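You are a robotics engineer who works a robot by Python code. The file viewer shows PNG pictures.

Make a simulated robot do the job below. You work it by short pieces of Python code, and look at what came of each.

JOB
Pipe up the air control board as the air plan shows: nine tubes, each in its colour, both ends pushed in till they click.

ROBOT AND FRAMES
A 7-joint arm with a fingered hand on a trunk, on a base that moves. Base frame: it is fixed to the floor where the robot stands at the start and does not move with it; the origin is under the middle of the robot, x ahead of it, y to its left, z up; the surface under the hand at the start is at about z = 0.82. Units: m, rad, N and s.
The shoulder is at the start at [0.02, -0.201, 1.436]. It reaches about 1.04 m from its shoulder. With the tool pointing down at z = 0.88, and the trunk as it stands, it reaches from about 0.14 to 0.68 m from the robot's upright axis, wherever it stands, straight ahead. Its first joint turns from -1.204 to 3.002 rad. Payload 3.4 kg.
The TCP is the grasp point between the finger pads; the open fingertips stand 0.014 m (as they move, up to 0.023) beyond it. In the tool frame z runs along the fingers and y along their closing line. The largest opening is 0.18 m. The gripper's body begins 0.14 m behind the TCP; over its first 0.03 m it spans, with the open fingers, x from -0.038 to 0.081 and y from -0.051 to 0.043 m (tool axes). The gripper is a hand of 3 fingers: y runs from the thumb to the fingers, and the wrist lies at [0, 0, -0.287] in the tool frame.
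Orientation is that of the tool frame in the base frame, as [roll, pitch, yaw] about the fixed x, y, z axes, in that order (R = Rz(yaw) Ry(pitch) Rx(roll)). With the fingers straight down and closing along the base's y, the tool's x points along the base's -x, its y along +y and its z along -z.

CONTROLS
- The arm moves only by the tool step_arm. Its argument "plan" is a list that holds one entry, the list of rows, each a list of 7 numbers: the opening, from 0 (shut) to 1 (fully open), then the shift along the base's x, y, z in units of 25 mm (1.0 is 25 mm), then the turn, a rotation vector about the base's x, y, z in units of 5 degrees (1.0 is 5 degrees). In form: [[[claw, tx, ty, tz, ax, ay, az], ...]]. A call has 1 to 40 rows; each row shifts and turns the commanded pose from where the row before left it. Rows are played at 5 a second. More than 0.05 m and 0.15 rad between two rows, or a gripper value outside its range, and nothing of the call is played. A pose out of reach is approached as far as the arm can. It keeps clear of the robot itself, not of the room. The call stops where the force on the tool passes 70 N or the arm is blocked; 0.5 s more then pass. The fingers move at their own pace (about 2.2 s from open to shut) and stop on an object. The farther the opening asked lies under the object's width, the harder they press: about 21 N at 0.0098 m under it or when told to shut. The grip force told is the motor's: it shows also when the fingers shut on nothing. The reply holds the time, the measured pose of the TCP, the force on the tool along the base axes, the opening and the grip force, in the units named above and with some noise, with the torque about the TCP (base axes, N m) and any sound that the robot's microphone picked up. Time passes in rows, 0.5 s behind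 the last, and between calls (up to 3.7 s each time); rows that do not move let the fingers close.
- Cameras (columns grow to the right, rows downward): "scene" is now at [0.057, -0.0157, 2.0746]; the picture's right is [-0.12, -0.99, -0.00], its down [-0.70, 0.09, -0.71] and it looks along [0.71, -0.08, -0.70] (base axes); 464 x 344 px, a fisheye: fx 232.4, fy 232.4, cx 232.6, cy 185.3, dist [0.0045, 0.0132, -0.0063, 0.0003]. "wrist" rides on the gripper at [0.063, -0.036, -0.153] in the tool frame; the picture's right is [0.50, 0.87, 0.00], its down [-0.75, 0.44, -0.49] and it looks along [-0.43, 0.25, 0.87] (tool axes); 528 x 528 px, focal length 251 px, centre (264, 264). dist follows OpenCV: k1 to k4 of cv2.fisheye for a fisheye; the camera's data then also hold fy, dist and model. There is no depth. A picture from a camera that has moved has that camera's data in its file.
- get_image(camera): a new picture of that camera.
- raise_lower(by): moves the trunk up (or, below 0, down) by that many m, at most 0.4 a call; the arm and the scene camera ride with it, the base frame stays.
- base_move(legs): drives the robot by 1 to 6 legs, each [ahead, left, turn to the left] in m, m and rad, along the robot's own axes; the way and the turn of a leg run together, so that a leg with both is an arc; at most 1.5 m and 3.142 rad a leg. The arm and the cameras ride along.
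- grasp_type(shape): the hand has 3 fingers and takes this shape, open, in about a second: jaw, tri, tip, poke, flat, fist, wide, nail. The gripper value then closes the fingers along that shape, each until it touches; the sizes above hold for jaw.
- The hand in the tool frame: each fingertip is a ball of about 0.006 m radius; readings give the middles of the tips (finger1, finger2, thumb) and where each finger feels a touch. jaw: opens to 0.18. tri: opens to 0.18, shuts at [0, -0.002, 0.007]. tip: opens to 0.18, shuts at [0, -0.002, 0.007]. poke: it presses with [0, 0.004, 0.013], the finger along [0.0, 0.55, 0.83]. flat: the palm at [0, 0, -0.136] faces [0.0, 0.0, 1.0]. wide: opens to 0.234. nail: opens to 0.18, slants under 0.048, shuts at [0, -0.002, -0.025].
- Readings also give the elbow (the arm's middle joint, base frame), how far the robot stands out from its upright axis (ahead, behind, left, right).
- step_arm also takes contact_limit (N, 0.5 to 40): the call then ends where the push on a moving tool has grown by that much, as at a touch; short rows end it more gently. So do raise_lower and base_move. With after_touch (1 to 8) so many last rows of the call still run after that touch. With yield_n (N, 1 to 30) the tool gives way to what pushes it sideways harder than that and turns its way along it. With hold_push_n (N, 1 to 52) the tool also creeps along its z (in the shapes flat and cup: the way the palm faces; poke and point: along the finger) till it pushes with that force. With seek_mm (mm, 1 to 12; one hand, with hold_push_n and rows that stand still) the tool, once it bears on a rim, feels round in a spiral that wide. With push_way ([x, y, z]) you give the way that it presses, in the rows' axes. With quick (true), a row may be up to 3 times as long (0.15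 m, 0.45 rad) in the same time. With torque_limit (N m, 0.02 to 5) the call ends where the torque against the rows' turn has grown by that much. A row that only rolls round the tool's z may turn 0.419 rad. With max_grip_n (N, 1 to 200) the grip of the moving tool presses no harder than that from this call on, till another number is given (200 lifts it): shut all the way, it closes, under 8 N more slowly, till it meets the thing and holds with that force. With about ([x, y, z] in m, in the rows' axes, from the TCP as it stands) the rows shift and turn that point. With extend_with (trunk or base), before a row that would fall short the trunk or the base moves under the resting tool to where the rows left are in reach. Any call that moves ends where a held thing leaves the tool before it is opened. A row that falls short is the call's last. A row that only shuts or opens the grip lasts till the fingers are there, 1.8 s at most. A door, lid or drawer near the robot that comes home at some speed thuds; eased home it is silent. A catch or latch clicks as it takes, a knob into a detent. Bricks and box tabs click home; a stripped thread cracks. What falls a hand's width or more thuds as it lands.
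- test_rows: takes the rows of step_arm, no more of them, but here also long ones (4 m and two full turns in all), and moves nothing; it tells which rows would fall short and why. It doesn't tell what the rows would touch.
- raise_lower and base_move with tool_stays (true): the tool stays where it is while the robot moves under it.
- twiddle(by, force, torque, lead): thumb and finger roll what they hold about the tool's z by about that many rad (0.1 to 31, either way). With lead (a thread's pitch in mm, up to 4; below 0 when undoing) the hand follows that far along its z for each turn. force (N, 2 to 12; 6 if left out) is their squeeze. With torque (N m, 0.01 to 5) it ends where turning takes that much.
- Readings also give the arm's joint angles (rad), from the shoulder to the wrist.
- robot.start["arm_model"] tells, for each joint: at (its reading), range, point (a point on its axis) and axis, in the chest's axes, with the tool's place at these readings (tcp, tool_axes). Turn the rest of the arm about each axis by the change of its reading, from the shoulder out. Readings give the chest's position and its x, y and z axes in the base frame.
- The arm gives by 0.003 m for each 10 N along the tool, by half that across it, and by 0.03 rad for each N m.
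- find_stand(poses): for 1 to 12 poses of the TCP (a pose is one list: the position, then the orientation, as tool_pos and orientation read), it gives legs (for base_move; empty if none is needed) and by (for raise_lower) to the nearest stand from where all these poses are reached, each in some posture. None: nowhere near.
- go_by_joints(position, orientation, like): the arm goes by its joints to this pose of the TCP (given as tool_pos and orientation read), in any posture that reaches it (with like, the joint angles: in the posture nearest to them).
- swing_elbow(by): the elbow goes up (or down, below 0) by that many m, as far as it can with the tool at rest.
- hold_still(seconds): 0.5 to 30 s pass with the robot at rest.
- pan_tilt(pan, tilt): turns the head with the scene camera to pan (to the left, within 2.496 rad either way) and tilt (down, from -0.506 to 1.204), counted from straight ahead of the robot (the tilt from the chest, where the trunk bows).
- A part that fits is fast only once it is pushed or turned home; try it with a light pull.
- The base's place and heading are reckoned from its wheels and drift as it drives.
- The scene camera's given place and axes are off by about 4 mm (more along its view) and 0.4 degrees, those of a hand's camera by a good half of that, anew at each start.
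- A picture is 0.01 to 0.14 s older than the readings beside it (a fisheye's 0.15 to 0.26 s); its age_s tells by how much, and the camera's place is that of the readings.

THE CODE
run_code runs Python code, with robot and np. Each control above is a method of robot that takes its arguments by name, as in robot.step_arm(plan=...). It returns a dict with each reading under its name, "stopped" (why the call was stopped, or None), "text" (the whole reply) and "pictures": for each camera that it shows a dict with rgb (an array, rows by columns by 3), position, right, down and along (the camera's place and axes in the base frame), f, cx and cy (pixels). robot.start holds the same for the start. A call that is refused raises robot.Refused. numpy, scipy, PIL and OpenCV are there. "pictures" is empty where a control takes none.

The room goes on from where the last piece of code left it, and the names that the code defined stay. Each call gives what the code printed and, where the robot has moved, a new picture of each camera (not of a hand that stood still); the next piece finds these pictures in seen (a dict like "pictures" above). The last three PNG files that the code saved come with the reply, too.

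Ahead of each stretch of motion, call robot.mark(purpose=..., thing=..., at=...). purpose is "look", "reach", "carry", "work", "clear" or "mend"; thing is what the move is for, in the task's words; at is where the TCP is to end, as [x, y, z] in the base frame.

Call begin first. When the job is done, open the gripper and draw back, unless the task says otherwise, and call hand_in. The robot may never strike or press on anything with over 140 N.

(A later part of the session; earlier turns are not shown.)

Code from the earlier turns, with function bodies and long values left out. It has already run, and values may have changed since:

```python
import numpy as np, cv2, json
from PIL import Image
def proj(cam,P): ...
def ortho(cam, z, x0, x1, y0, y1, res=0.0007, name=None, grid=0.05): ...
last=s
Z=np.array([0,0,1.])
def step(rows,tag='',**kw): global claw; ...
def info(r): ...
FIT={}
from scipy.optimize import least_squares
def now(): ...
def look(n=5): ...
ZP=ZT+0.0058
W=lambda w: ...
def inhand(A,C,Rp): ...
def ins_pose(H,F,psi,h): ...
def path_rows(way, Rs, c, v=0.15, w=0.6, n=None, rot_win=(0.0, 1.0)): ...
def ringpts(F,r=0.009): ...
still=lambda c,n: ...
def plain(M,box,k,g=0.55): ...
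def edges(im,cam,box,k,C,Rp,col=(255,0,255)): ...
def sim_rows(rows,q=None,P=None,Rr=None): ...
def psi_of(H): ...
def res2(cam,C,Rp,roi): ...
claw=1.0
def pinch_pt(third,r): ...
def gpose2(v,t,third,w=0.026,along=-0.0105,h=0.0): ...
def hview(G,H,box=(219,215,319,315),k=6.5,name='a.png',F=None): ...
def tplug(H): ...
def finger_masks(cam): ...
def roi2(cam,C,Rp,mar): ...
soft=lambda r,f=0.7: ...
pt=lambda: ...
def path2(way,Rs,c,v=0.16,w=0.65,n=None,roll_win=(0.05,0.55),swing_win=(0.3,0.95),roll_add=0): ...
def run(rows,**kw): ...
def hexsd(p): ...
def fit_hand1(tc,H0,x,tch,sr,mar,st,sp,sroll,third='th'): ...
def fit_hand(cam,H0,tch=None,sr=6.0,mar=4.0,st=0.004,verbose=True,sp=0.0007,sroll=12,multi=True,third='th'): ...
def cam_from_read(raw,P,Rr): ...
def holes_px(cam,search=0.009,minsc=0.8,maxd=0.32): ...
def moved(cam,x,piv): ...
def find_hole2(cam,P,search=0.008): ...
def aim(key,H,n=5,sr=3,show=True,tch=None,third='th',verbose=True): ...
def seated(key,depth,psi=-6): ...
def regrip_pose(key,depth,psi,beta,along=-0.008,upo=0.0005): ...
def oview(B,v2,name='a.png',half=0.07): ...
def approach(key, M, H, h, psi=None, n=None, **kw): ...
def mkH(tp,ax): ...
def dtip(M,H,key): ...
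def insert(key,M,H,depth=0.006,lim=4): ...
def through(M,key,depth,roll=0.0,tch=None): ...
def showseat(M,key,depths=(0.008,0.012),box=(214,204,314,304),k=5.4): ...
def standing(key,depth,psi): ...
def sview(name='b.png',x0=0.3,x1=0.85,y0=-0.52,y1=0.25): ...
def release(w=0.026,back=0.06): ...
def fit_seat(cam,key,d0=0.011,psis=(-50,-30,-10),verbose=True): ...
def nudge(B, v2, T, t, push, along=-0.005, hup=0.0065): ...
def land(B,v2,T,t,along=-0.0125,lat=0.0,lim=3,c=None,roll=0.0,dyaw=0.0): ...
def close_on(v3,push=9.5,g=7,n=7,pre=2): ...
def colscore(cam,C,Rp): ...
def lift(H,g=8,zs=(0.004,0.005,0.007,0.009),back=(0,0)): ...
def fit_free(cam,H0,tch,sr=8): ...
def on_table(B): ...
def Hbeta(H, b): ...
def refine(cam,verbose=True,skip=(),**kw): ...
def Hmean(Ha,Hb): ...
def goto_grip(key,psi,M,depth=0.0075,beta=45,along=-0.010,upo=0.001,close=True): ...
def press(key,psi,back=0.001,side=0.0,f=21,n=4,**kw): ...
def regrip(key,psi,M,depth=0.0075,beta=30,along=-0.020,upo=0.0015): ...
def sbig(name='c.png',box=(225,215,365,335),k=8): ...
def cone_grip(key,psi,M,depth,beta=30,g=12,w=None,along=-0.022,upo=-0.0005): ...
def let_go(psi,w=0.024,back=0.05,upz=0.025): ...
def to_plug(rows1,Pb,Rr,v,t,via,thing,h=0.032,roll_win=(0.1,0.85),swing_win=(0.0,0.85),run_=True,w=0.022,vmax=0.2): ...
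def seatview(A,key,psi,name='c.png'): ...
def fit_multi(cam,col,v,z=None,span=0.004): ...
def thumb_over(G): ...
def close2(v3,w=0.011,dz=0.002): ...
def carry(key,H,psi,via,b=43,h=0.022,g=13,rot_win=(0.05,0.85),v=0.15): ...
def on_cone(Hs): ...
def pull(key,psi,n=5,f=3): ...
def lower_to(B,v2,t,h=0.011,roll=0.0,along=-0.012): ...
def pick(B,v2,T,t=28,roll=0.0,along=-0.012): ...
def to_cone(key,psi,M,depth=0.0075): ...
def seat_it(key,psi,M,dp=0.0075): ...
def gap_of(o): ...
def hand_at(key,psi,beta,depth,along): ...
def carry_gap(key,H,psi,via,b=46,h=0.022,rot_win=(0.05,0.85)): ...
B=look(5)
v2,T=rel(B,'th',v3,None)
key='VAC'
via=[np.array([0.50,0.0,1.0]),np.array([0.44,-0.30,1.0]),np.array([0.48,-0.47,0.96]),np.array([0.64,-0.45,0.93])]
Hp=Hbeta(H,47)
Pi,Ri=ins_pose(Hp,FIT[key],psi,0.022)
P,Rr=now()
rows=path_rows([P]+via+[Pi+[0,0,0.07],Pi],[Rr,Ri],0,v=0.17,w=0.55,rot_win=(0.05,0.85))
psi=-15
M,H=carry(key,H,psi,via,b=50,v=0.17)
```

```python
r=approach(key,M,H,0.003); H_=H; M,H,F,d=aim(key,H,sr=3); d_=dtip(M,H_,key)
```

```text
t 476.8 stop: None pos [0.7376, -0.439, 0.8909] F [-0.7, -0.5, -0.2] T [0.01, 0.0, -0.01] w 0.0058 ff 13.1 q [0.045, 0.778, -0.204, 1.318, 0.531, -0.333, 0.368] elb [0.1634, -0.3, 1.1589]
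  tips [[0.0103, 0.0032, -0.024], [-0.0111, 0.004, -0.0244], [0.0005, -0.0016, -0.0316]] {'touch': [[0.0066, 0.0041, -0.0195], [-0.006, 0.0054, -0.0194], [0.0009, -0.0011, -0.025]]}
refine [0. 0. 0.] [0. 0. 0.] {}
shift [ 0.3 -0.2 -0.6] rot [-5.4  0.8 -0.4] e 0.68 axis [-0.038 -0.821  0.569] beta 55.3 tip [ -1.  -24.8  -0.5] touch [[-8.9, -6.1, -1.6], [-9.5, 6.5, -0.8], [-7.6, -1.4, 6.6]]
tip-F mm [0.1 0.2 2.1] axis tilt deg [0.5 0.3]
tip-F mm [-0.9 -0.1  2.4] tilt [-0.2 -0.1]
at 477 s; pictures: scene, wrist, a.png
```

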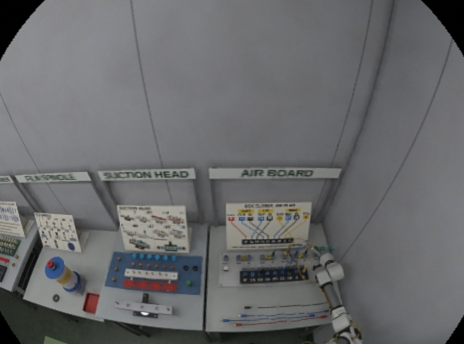

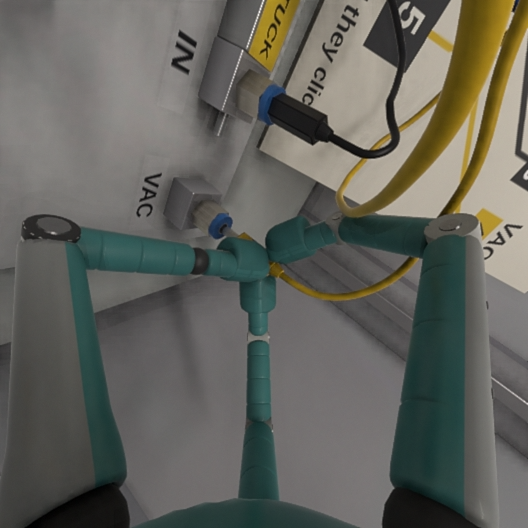

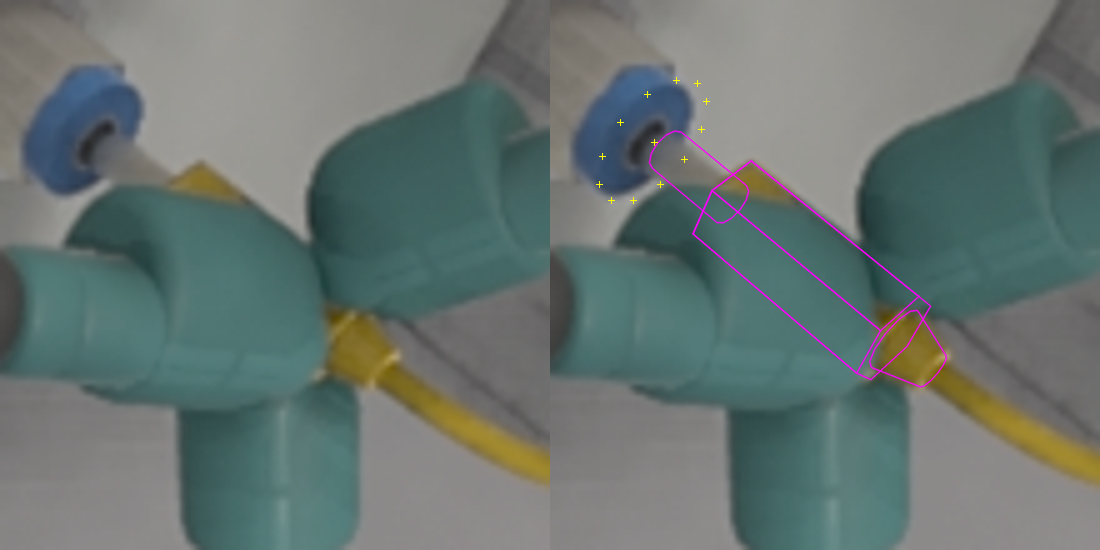

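```python
H=Hmean(H,H_); M,d=insert(key,M,H,depth=0.0115,lim=8.5)
```

```text
tip-F mm [-0.4  0.   2.2] tilt [0.2 0.1]
t 478.7 stop: None pos [0.7376, -0.4389, 0.8807] F [-0.2, -0.6, 4.6] T [0.03, 0.09, 0.01] w 0.0049 ff 13.4 q [0.066, 0.766, -0.225, 1.274, 0.545, -0.304, 0.351] elb [0.1694, -0.2952, 1.156]
  tips [[0.0103, 0.0032, -0.024], [-0.0108, 0.004, -0.0243], [0.0005, -0.0014, -0.0314]] {'touch': [[0.0055, 0.005, -0.0187], [-0.0062, 0.0046, -0.0195], [0.002, 0.0, -0.024]]}
refine [0. 0. 0.] [0. 0. 0.] {}
tip-F mm [ 2.4  1.1 -8.1] tilt [0.4 0.1]
at 479 s; pictures: scene, wrist, a.png
```

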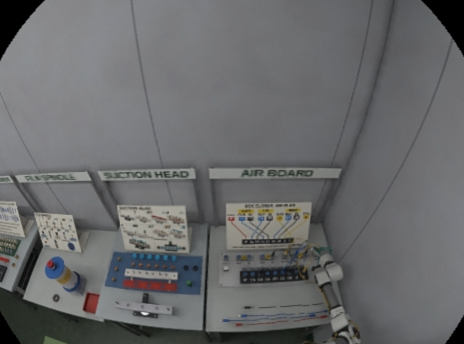

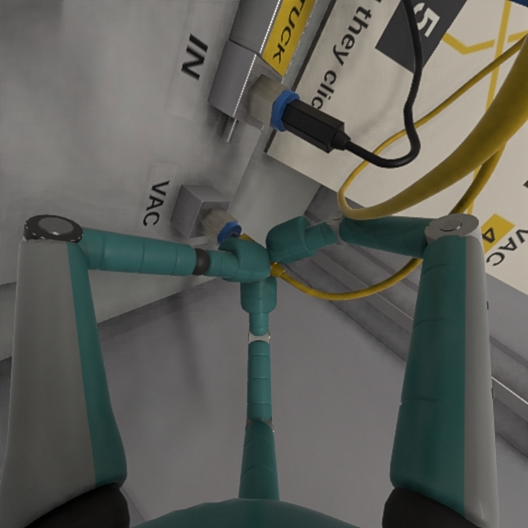

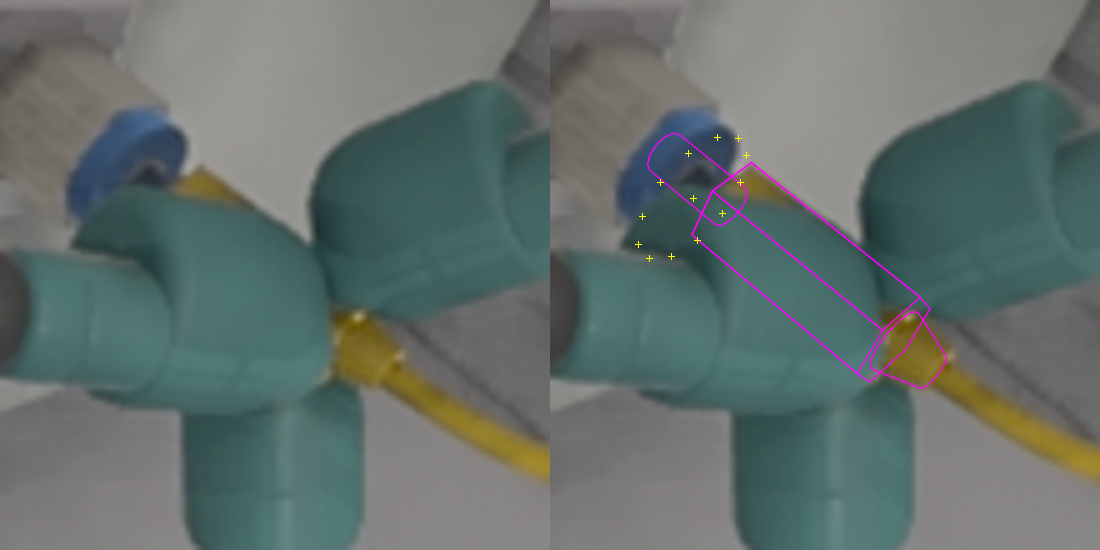

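```python
M=moved(M,np.array([-0.0018,-0.001,0,0,0,0]),M['tool'][0]); M,dp=to_cone(key,psi,M)
```

```text
min wall gap elbow 0.113 wrist 0.057 err 0.0000 min|q6| 0.29 end q [ 0.41  0.84 -0.44  1.23  0.75 -0.93  0.35] elb [ 0.25 -0.31  1.2 ]
t 480.9 stop: None pos [0.7289, -0.4374, 0.8856] F [-1.4, -0.2, 0.0] T [0.01, -0.04, 0.0] w 0.0183 ff 0.0 q [0.351, 0.864, -0.422, 1.279, 0.747, -0.92, 0.368] elb [0.2357, -0.3214, 1.199]
  tips [[0.0126, 0.007, -0.0252], [-0.0137, 0.0066, -0.025], [-0.0002, -0.0157, -0.0251]] {}
refine [0. 0. 0.] [0. 0. 0.] {}
tips in plug frame [[-23.1, -13.7, -0.0], [-22.6, 12.6, 0.1], [-11.7, -0.9, 19.6]]
  touches in plug frame []
left [ 0.3 -1.4  0. ]
VAC depth 8.8 mm psi -14 tilt [1.5 3.2] e 0.60
at 481 s; pictures: scene, wrist, a.png
```

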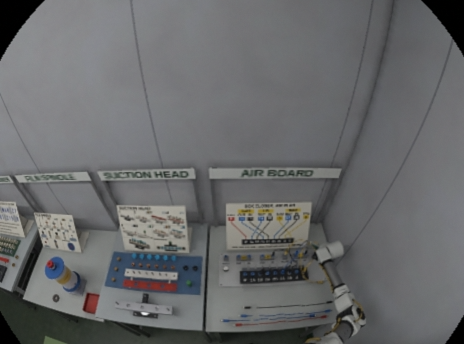

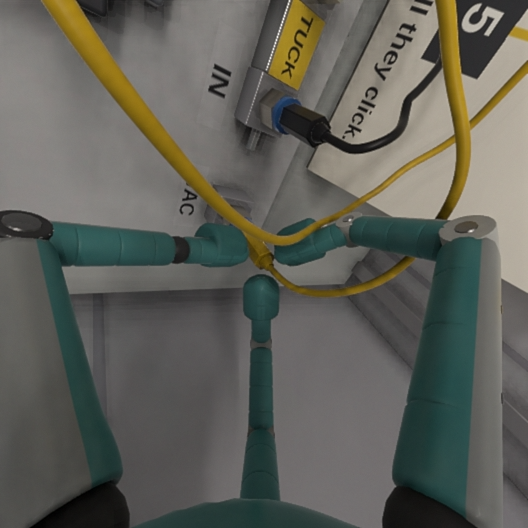

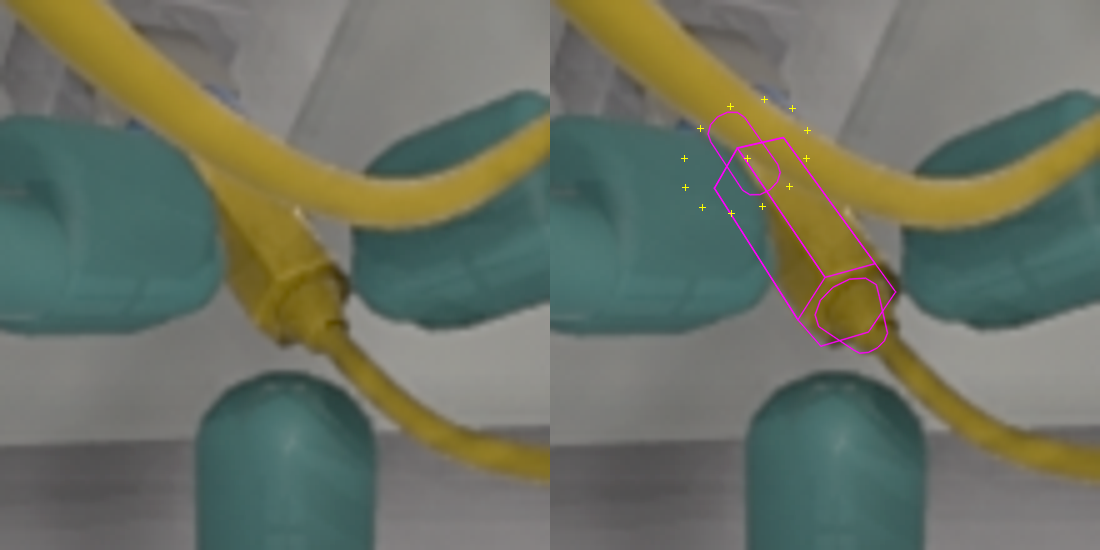

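```python
M,heard=seat_it(key,psi,M,dp=0.0075); print(heard)
```

```text
t 483.2 stop: None pos [0.7286, -0.4396, 0.886] F [-0.4, 1.2, 0.0] T [0.0, 0.0, 0.01] w 0.0002 ff 11.7 q [0.349, 0.862, -0.422, 1.283, 0.73, -0.923, 0.384] elb [0.2357, -0.3214, 1.199]
  tips [[0.0053, 0.0034, -0.0256], [-0.0056, 0.0025, -0.0259], [0.0009, -0.0028, -0.0256]] {'mean force': [-0.86, 0.06, 0.86]}
refine [0. 0. 0.] [0. 0. 0.] {}
tips in plug frame [[-23.0, -6.6, 3.5], [-22.8, 4.3, 4.4], [-19.9, -2.2, 8.9]]
  touches in plug frame []
finger sep 10.9 along -22.9 ok False
None
at 483 s; pictures: scene, wrist, a.png
```

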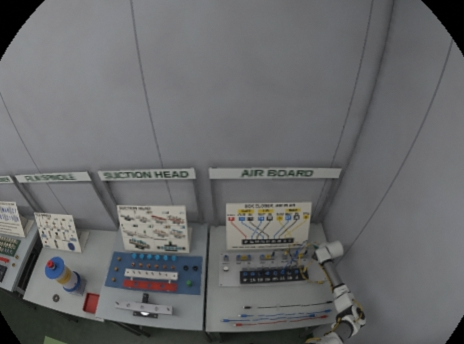

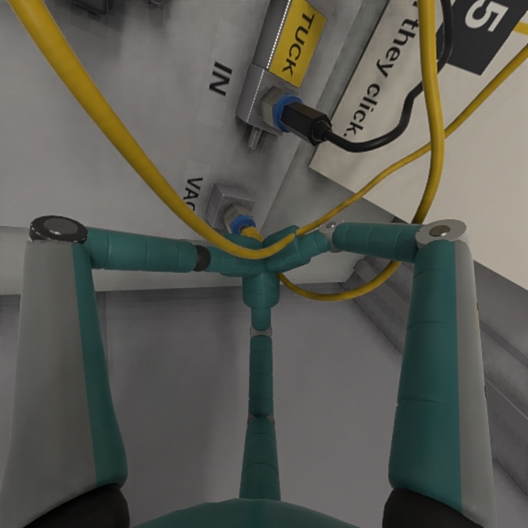

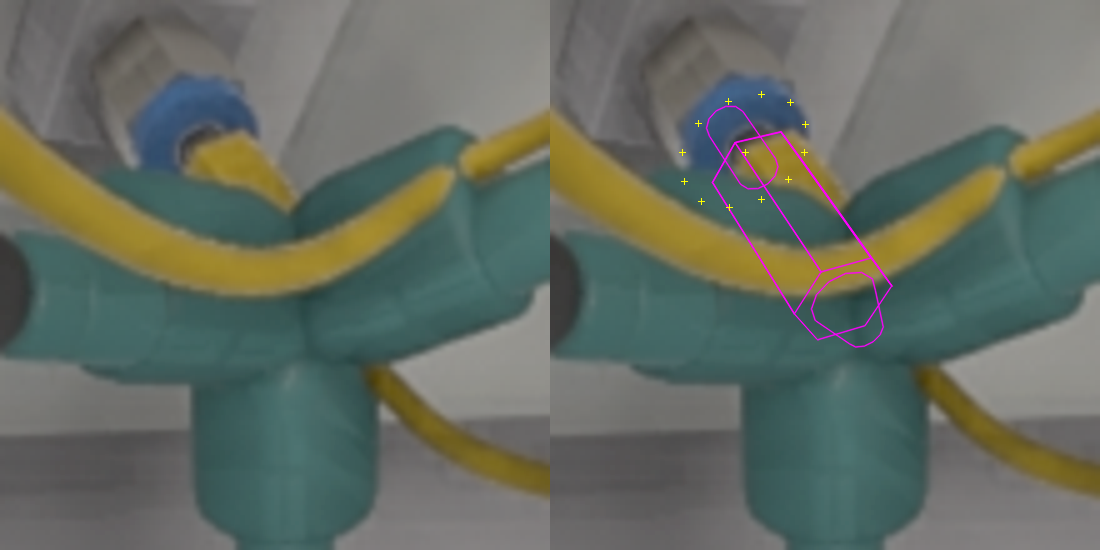

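```python
hd=np.array([np.cos(np.radians(psi)),np.sin(np.radians(psi)),0]); d=hd*0.003+np.cross(Z,hd)*0.001
robot.mark(purpose='mend',thing='fingertips round the shoulder of the plug in VAC',at=(now()[0]+d).tolist())
r=step([[W(0.019),0,0,0,0,0,0],[W(0.019),*(d/0.025),0,0,0]]); info(r)
M,Hs=standing(key,0.0075,psi); dp,pz=fit_seat(M,key,0.0075,psis=(psi-20,psi,psi+20)); hview(M,inhand(M,*pz),box=(204,200,314,310),k=5,F=FIT[key],name='b.png')
```

```text
t 484.7 stop: None pos [0.7325, -0.4395, 0.8828] F [-0.3, -0.3, 0.5] T [-0.03, -0.02, -0.01] w 0.0188 ff 0.2 q [0.363, 0.855, -0.428, 1.269, 0.73, -0.925, 0.377] elb [0.2384, -0.3166, 1.2008]
  tips [[0.0133, 0.008, -0.0247], [-0.0131, 0.008, -0.025], [-0.0002, -0.0161, -0.025]] {}
refine [0. 0. 0.] [0. 0. 0.] {}
tips in plug frame [[-24.6, -14.7, -5.0], [-25.0, 11.7, -4.7], [-13.0, -1.3, 16.1]]
  touches in plug frame []
VAC depth 4.3 mm psi 25 tilt [-4.7  3. ] e 1.06
at 485 s; pictures: scene, wrist, a.png, b.png
```

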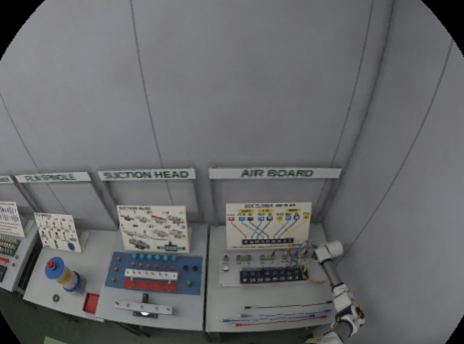

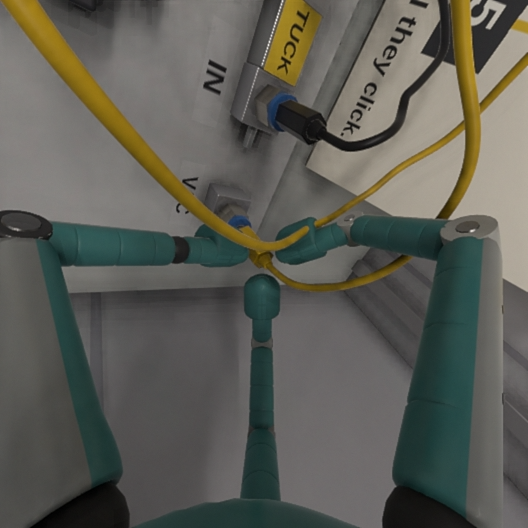

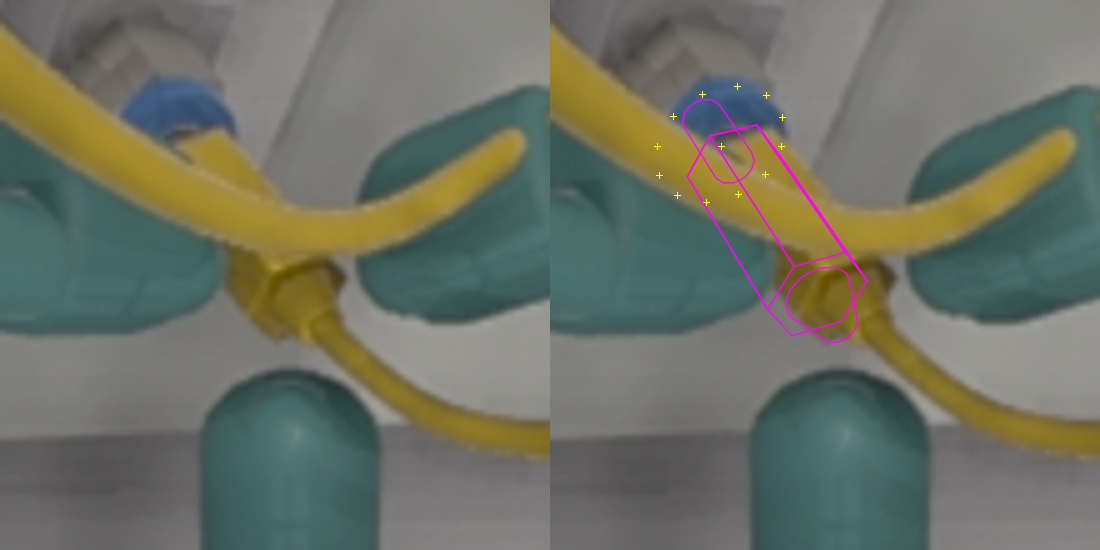

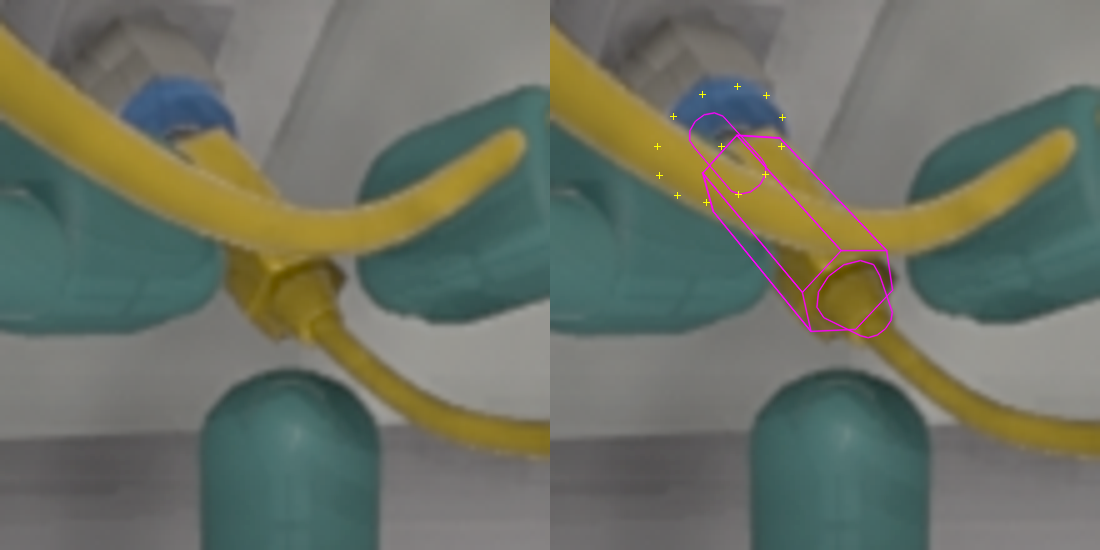

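```python
M=look(10); print(M['tool'][0]); dp,pz=fit_seat(M,'TI',0.0115,psis=(-40,-20,0))
bx=(190,70,340,290); k=4.5; im=edges(plain(M,bx,k,0.6),M,bx,k,*seated('TI',0.012,np.degrees(np.arctan2(-pz[1][1,2],-pz[1][0,2]))))
for kk in ('TI','VAC'):
    for rr,dz in ((0.0095,0),(0.0095,-0.004)):
        for P_ in ringpts(FIT[kk]+Z*dz,rr): u,v_=proj(M,P_); cv2.drawMarker(im,(int((u-bx[0])*k),int((v_-bx[1])*k)),(255,255,0) if dz==0 else (255,0,0),cv2.MARKER_CROSS,7,1)
Image.fromarray(np.hstack([plain(M,bx,k,0.6),im])).save('a.png')
```

```text
[ 0.7327643  -0.43816639  0.88486679]
TI depth 8.0 mm psi -56 tilt [ 0.8 -4.1] e 0.40
at 485 s; pictures: a.png
```

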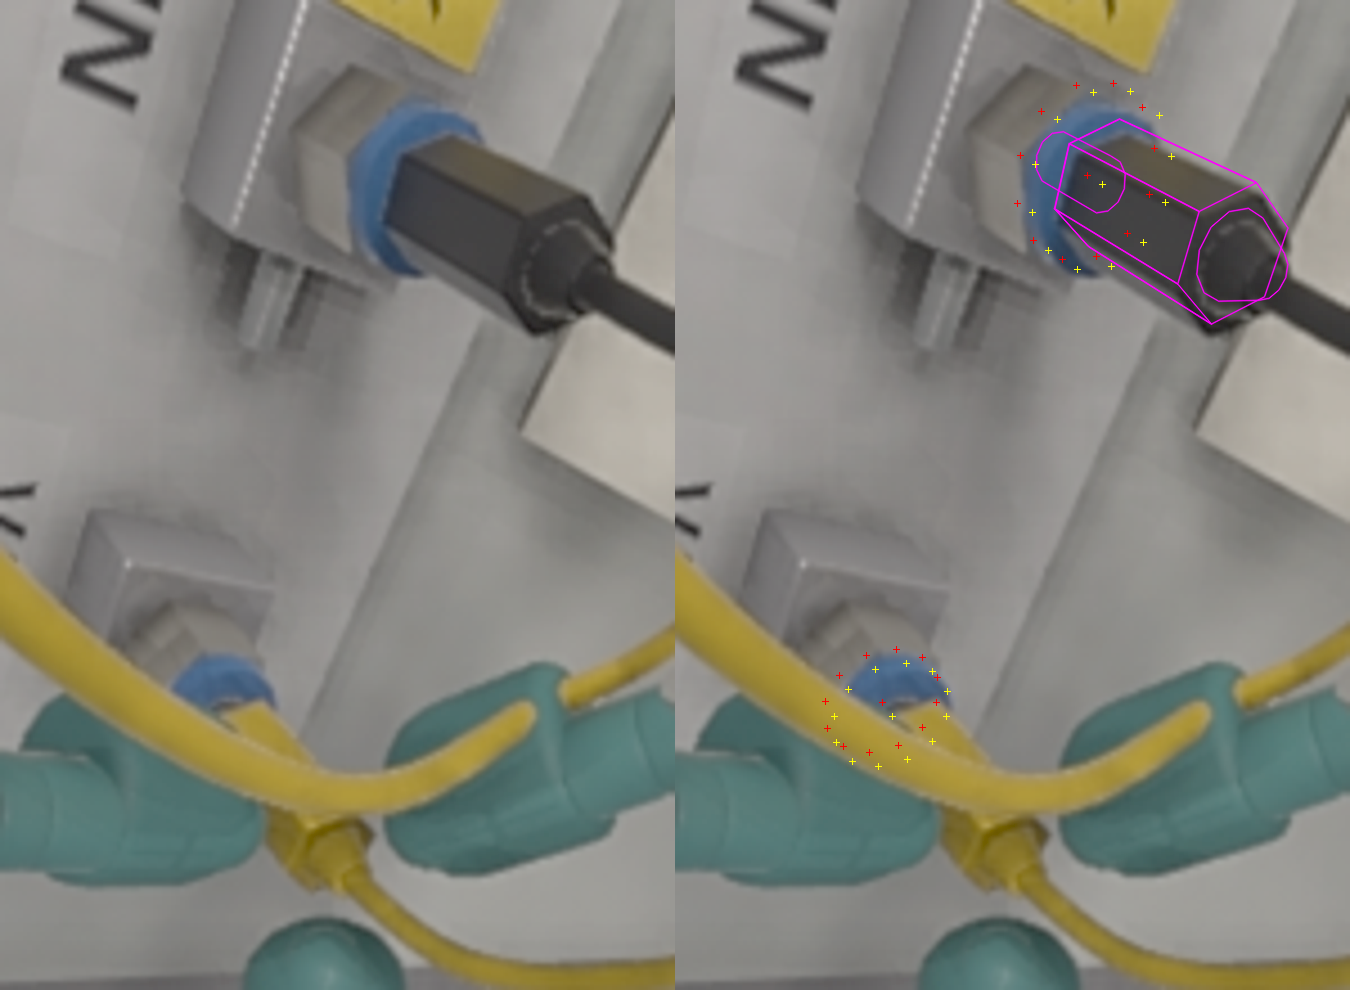

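```python
def refine_plug(cam,key,psi0,extra=(),sp=0.0012,sa=0.005):
    piv=cam['tool'][0]-cam['tool'][1][:,2]*0.1; x=np.r_[np.zeros(6),psi0]; sc=np.array([1e-3]*3+[0.005]*3+[5])
    for it in range(3):
        c0=moved(cam,x[:6],piv); c0.pop('fm',None); c0['fm']=finger_masks(cam); roi=roi2(c0,*seated(key,0.0119,x[6]),4.0)
        def fn(w):
            y=x+w*sc; c=moved(cam,y[:6],piv); o=[res2(c,*seated(key,0.0119,y[6]),roi)*0.3,y[:3]/sp,y[3:6]/sa]
            for P_,uv,s_ in extra: o.append((proj(c,P_)-np.array(uv))/s_)
            return np.concatenate(o)
        o=least_squares(fn,np.zeros(7),max_nfev=25); x=x+o.x*sc
    print('refine_plug',np.round(1000*x[:3],1),np.round(np.degrees(x[3:6]),2),'psi %.0f'%x[6]); return moved(cam,x[:6],piv),x[6]
uv=proj(M,FIT['VAC'])+np.array([7,5])/4.5
M2,ps=refine_plug(M,'TI',-56,extra=[(FIT['VAC'],uv,0.6)]); print(M2['tool'][0],proj(M2,FIT['VAC'])-uv)
def topfit(cam,key,pts):
    # hexagon top corners / cone tip picked by eye -> depth and lean
    pass
Hs=inhand(M2,*seated(key,0.0075,psi)); print(np.round(1000*(np.array(last['fingertips'])-Hs[0])@Hs[1],1).tolist())
dp,pz=fit_seat(M2,key,0.0075,psis=(psi-20,psi,psi+20)); hview(M2,inhand(M2,*pz),box=(224,210,294,280),k=8,F=FIT[key],name='b.png'); hview(M2,Hs,box=(224,210,294,280),k=8,F=FIT[key],name='a.png')
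Hq=inhand(M2,*pz); print(np.round(1000*(np.array(last['fingertips'])-Hq[0])@Hq[1],1).tolist())
```

```text
refine_plug [-0.5  1.1 -0.4] [-0.03  0.22 -0.05] psi -60
[ 0.73193576 -0.43714505  0.88425876] [-0.41893343  0.58261678]
[[-24.0, -15.5, -4.0], [-24.4, 10.9, -3.7], [-12.4, -2.1, 17.1]]
VAC depth 5.2 mm psi 23 tilt [-6.3  2.4] e 1.01
[[-23.3, -6.1, -9.2], [-20.6, 14.4, 7.3], [-9.9, -9.7, 14.7]]
at 485 s; pictures: b.png, a.png
```

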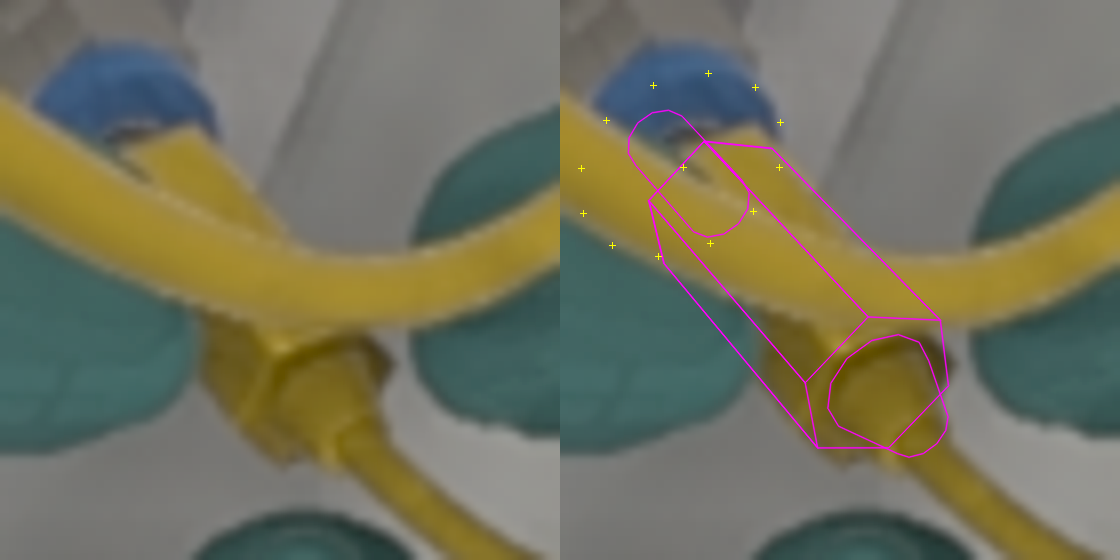

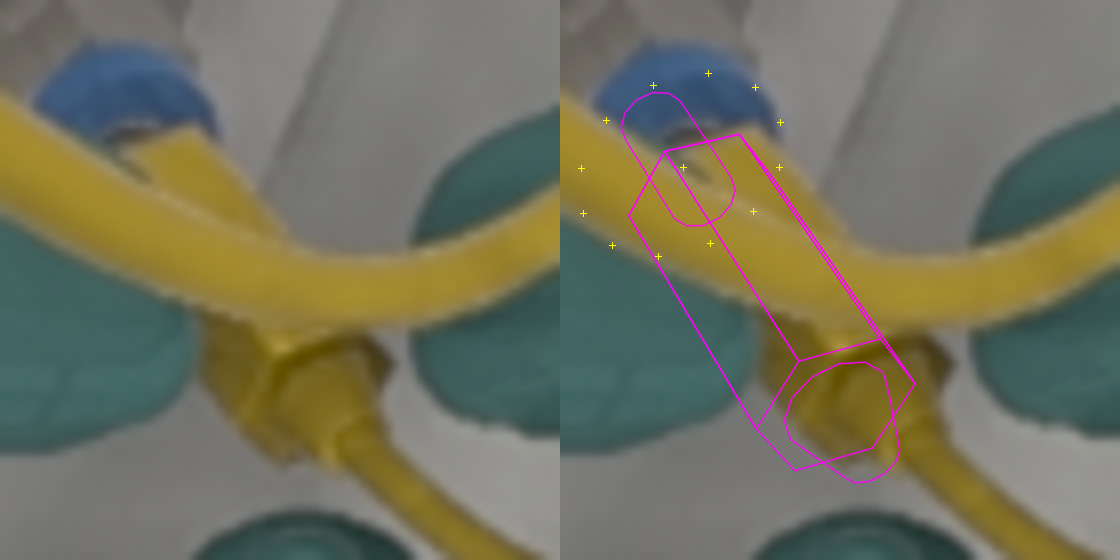

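```python
robot.mark(purpose='work',thing='press the plug home in VAC',at=(now()[0]-[0,0,0.007]).tolist())
d=hd*0.0005-Z*0.0025
r=step([[claw,*(d/0.025),0,0,0]]+still(0,4),max_grip_n=12); info(r)
M=look(6); M,ps=refine_plug(M,'TI',-60); Hs=inhand(M,*seated(key,0.0075,psi)); hview(M,Hs,box=(204,200,314,310),k=5,F=FIT[key]); print(np.round(1000*(np.array(last['fingertips'])-Hs[0])@Hs[1],1).tolist()); tplug(Hs); on_cone(Hs)
```

```text
t 486.8 stop: None pos [0.7328, -0.4393, 0.8828] F [-0.9, 0.1, 3.4] T [0.02, 0.03, 0.02] w 0.0026 ff 11.7 q [0.367, 0.853, -0.429, 1.264, 0.731, -0.923, 0.374] elb [0.2397, -0.3151, 1.1971]
  tips [[0.0071, 0.0043, -0.0237], [-0.0078, 0.0049, -0.0246], [-0.0004, -0.0062, -0.0253]] {'mean force': [-0.96, 0.16, 2.69], 'touch': [[0.0037, 0.0052, -0.0192], [-0.002, 0.005, -0.019], [0.0018, -0.0049, -0.0198]]}
refine_plug [ 0.3  0.9 -1.3] [0.11 0.22 0.02] psi -59
[[-20.3, -9.6, -2.2], [-21.4, 5.3, -2.2], [-16.5, -2.2, 7.8]]
  touches in plug frame [[-16.8, -6.2, -5.2], [-16.6, -0.5, -5.1], [-12.4, -4.3, 3.9]]
finger sep 14.9 along -20.9 ok True
at 487 s; pictures: scene, wrist, a.png
```

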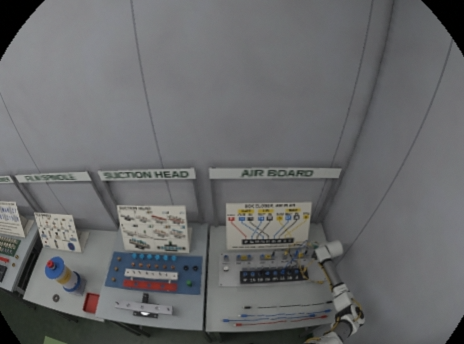

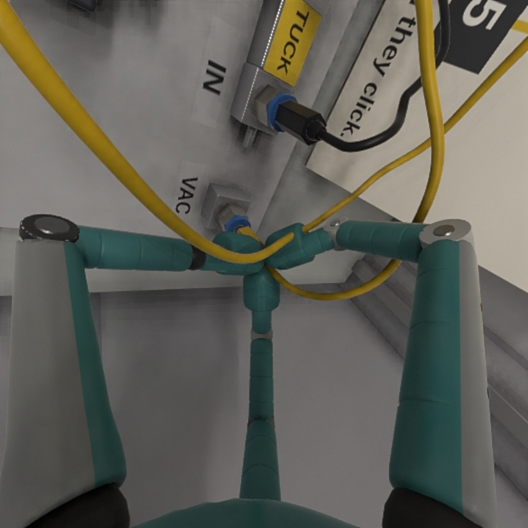

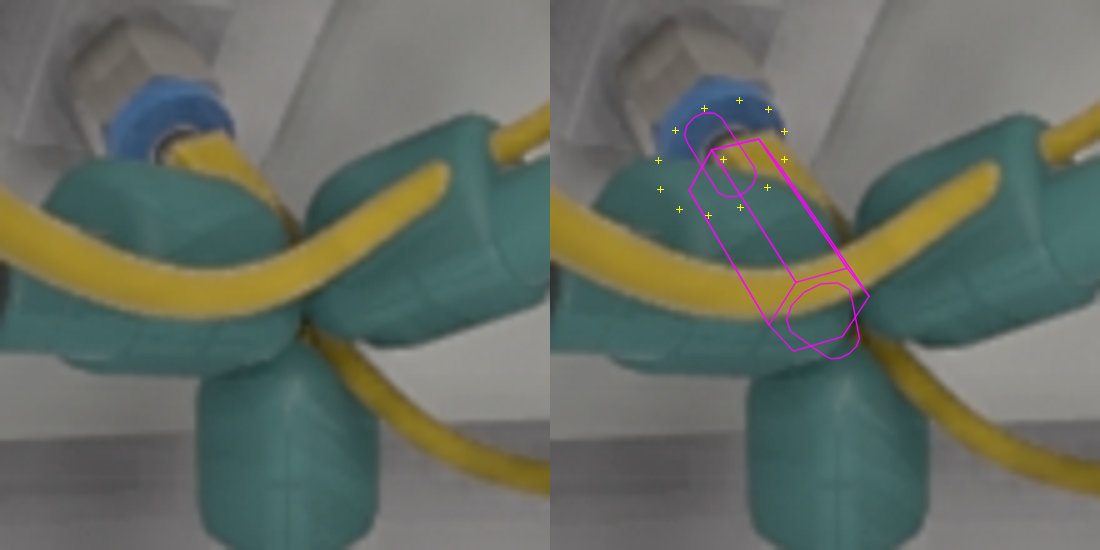

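```python
d=-hd*0.003-np.cross(Z,hd)*0.0018
r=step([[0,*(d/0.025),0,0,0]]); info(r)
M,Hs=press(key,psi,0.0008,side=0,f=22,n=5); on_cone(Hs)
```

```text
t 487.6 stop: None pos [0.7287, -0.4396, 0.8857] F [0.1, 0.6, 3.2] T [0.03, 0.05, 0.0] w 0.0018 ff 12.6 q [0.353, 0.86, -0.422, 1.278, 0.731, -0.922, 0.38] elb [0.2358, -0.3185, 1.1971]
  tips [[0.0071, 0.0043, -0.0237], [-0.0084, 0.0046, -0.0252], [0.0002, -0.0027, -0.0276]] {'touch': [[0.0018, 0.0038, -0.0191], [-0.0029, 0.0055, -0.02], [-0.0001, -0.0005, -0.0211]]}
t 489.2 stop: None pos [0.7315, -0.4403, 0.8774] F [-0.1, 1.0, 19.0] T [0.04, 0.12, -0.03] w 0.0028 ff 12.6 q [0.358, 0.841, -0.428, 1.237, 0.724, -0.887, 0.363] elb [0.2408, -0.3136, 1.1929]
  tips [[0.0082, 0.0055, -0.0259], [-0.0081, 0.0046, -0.025], [-0.0006, -0.0012, -0.029]] {'mean force': [0.2, 0.22, 13.27], 'touch': [[0.0025, 0.0057, -0.0196], [-0.0035, 0.0058, -0.0204], [-0.0001, 0.0, -0.0233]], 'heard': 'snap'}
side force along heading 0.1, across 0.3
refine [0. 0. 0.] [0. 0. 0.] {}
tips in plug frame [[-21.1, -9.5, 0.8], [-20.0, 6.8, 1.2], [-20.4, -0.7, 8.2]]
  touches in plug frame [[-15.8, -3.8, -2.6], [-16.6, 2.2, -2.2], [-16.1, -1.2, 4.2]]
finger sep 16.3 along -20.6 ok True
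at 489 s; pictures: scene, wrist, a.png
```

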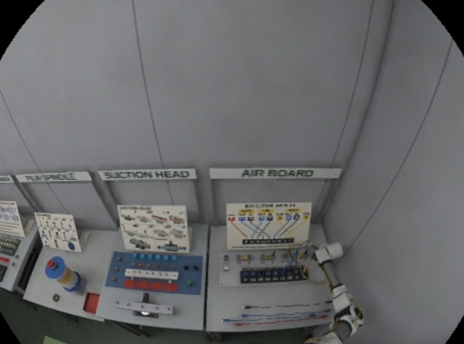

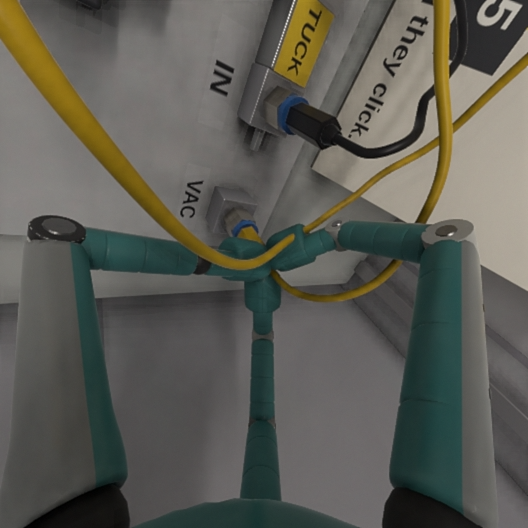

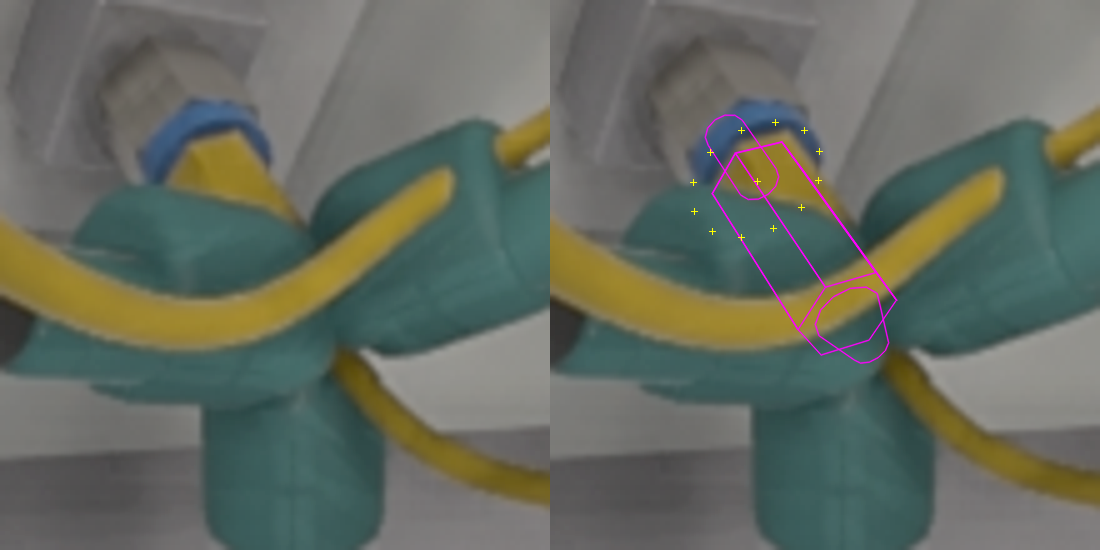

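```python
M,Hs=pull(key,psi,n=4)
rows1,Pb,Rr=let_go(psi,back=0.075,upz=0.03); r=step(rows1); info(r)
A=refine(look(5),minsc=0.7); seatview(A,key,psi); S=sview()
Image.fromarray(cv2.resize(A['rgb'],None,fx=2,fy=2,interpolation=cv2.INTER_CUBIC)).save('a.png')
```

```text
t 490.7 stop: None pos [0.7285, -0.4394, 0.8828] F [1.2, -0.3, -0.5] T [-0.02, 0.04, 0.03] w 0.0 ff 6.8 q [0.34, 0.862, -0.415, 1.288, 0.724, -0.92, 0.386] elb [0.2338, -0.3174, 1.1958]
  tips [[0.0068, 0.0013, -0.0246], [-0.0059, 0.0022, -0.0247], [0.0003, -0.0033, -0.0265]] {'mean force': [1.58, 0.13, 4.33]}
refine [0. 0. 0.] [0. 0. 0.] {}
tips in plug frame [[-23.4, -5.5, 5.0], [-24.0, 7.2, 4.4], [-22.8, 0.9, 10.0]]
  touches in plug frame []
t 492.7 stop: None pos [0.6544, -0.4219, 0.9167] F [0.0, 0.0, -0.8] T [-0.01, -0.01, 0.01] w 0.0242 ff 0.0 q [0.012, 1.018, -0.257, 1.646, 0.7, -0.948, 0.579] elb [0.1525, -0.3536, 1.2248]
  tips [[0.0155, 0.0085, -0.0257], [-0.0157, 0.0091, -0.0254], [0.0, -0.0182, -0.0245]] {}
refine [0. 0. 0.] [0. 0. 0.] {}
VAC depth 10.0 mm psi 30 tilt [-5.3  2.4] e 0.82
at 493 s; pictures: scene, wrist, c.png, b.png, a.png
```

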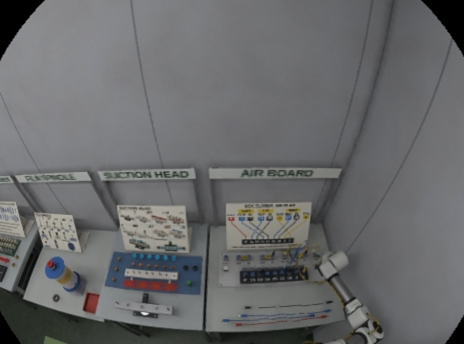

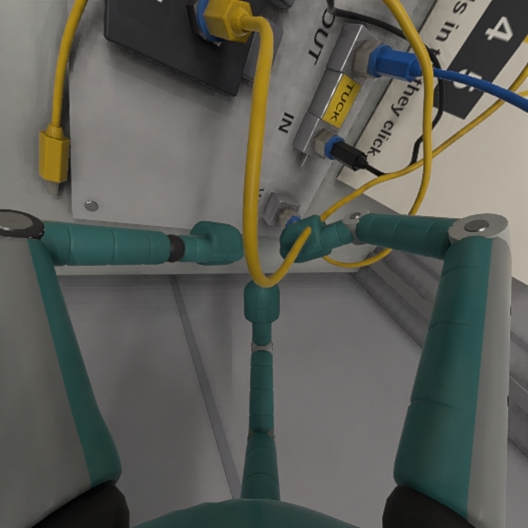

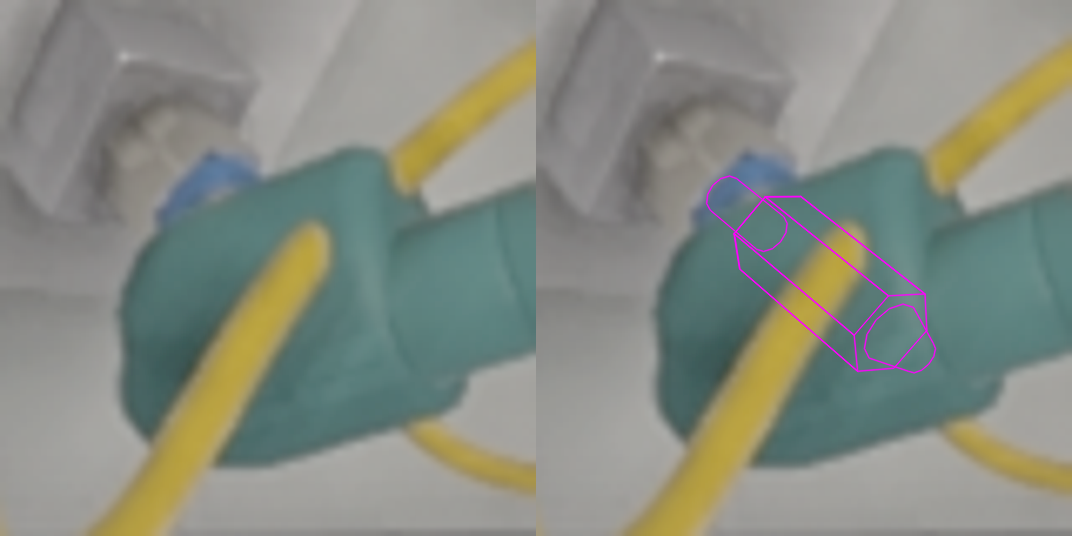

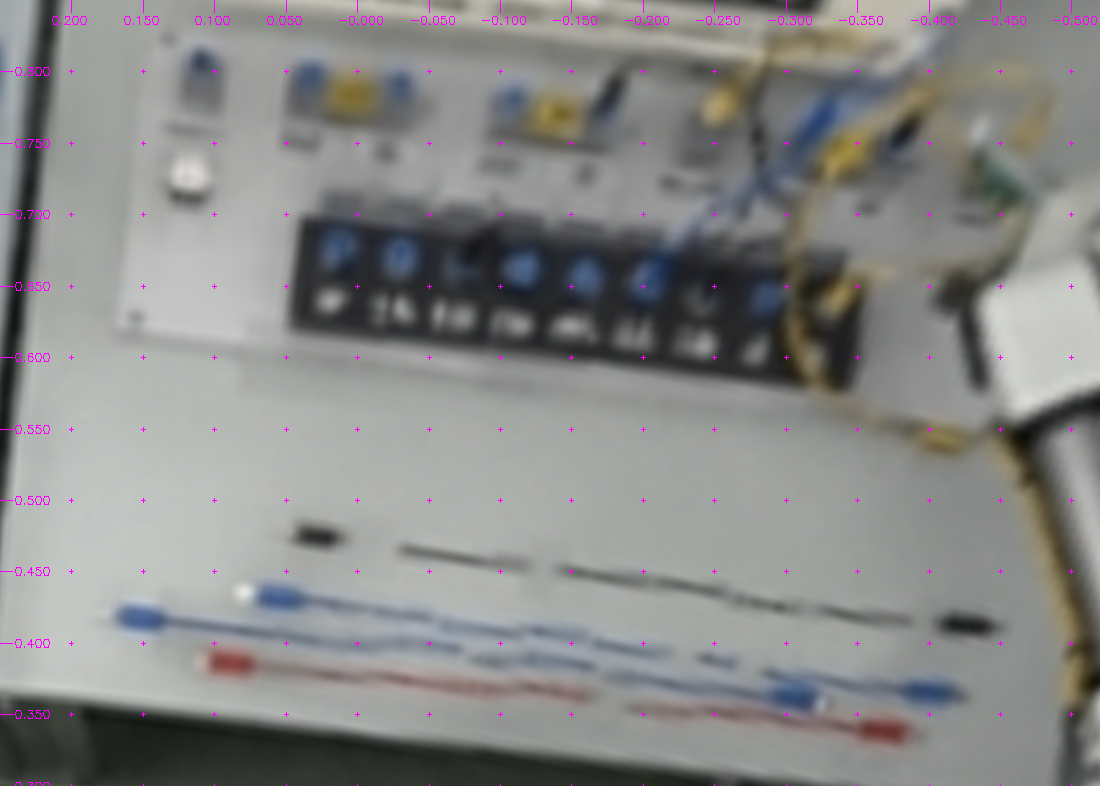

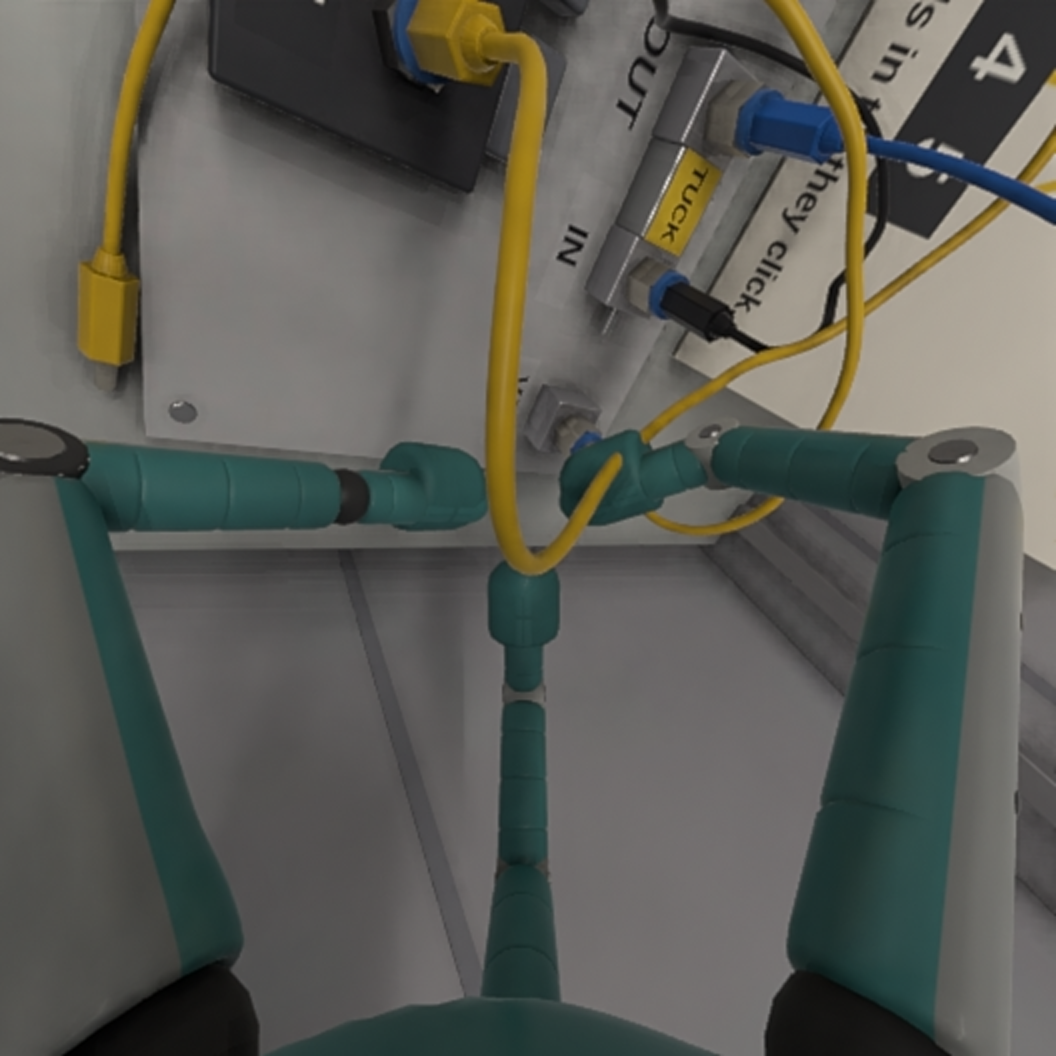

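```python
v=np.array([0.541,-0.405,np.radians(-100),ZP]); vR,e=fit_multi(A,'yellow',v,None,0.003); print(vR,np.degrees(vR[2]),e); ortho(A,ZP,0.48,0.62,-0.47,-0.33,0.0002,'b.png',grid=0.02)
P,Rr=now(); Pu=P+np.array([-0.012,0.0,0.075]); robot.mark(purpose='clear',thing='rise out of the yellow tube loop',at=Pu.tolist())
rows=path_rows([P,P+[0.004,0,0.04],Pu],[Rr,Rr],claw,v=0.1); print(gap_of(sim_rows(rows))); r=step(rows); info(r)
A2=look(5); Image.fromarray(cv2.resize(A2['rgb'],None,fx=2,fy=2,interpolation=cv2.INTER_CUBIC)).save('a.png')
```

```text
[ 0.54100722 -0.41195139 -1.7598029   0.8251    ] -100.8292791816731 0.519910670966814
min wall gap elbow 0.037 wrist 0.080 err 0.0001 min|q6| 0.96 end q [-0.06  1.14 -0.15  1.8   0.8  -1.03  0.63] elb [ 0.14 -0.39  1.27]
0.03749614722400914
t 494.2 stop: None pos [0.6417, -0.4207, 0.9919] F [0.4, 0.6, -0.5] T [0.0, -0.01, 0.01] w 0.0242 ff 0.1 q [-0.094, 1.152, -0.122, 1.822, 0.792, -1.038, 0.644] elb [0.1369, -0.3838, 1.2692]
  tips [[0.0155, 0.0085, -0.0257], [-0.0157, 0.0091, -0.0254], [0.0, -0.0182, -0.0245]] {}
at 494 s; pictures: scene, wrist, b.png, a.png
```

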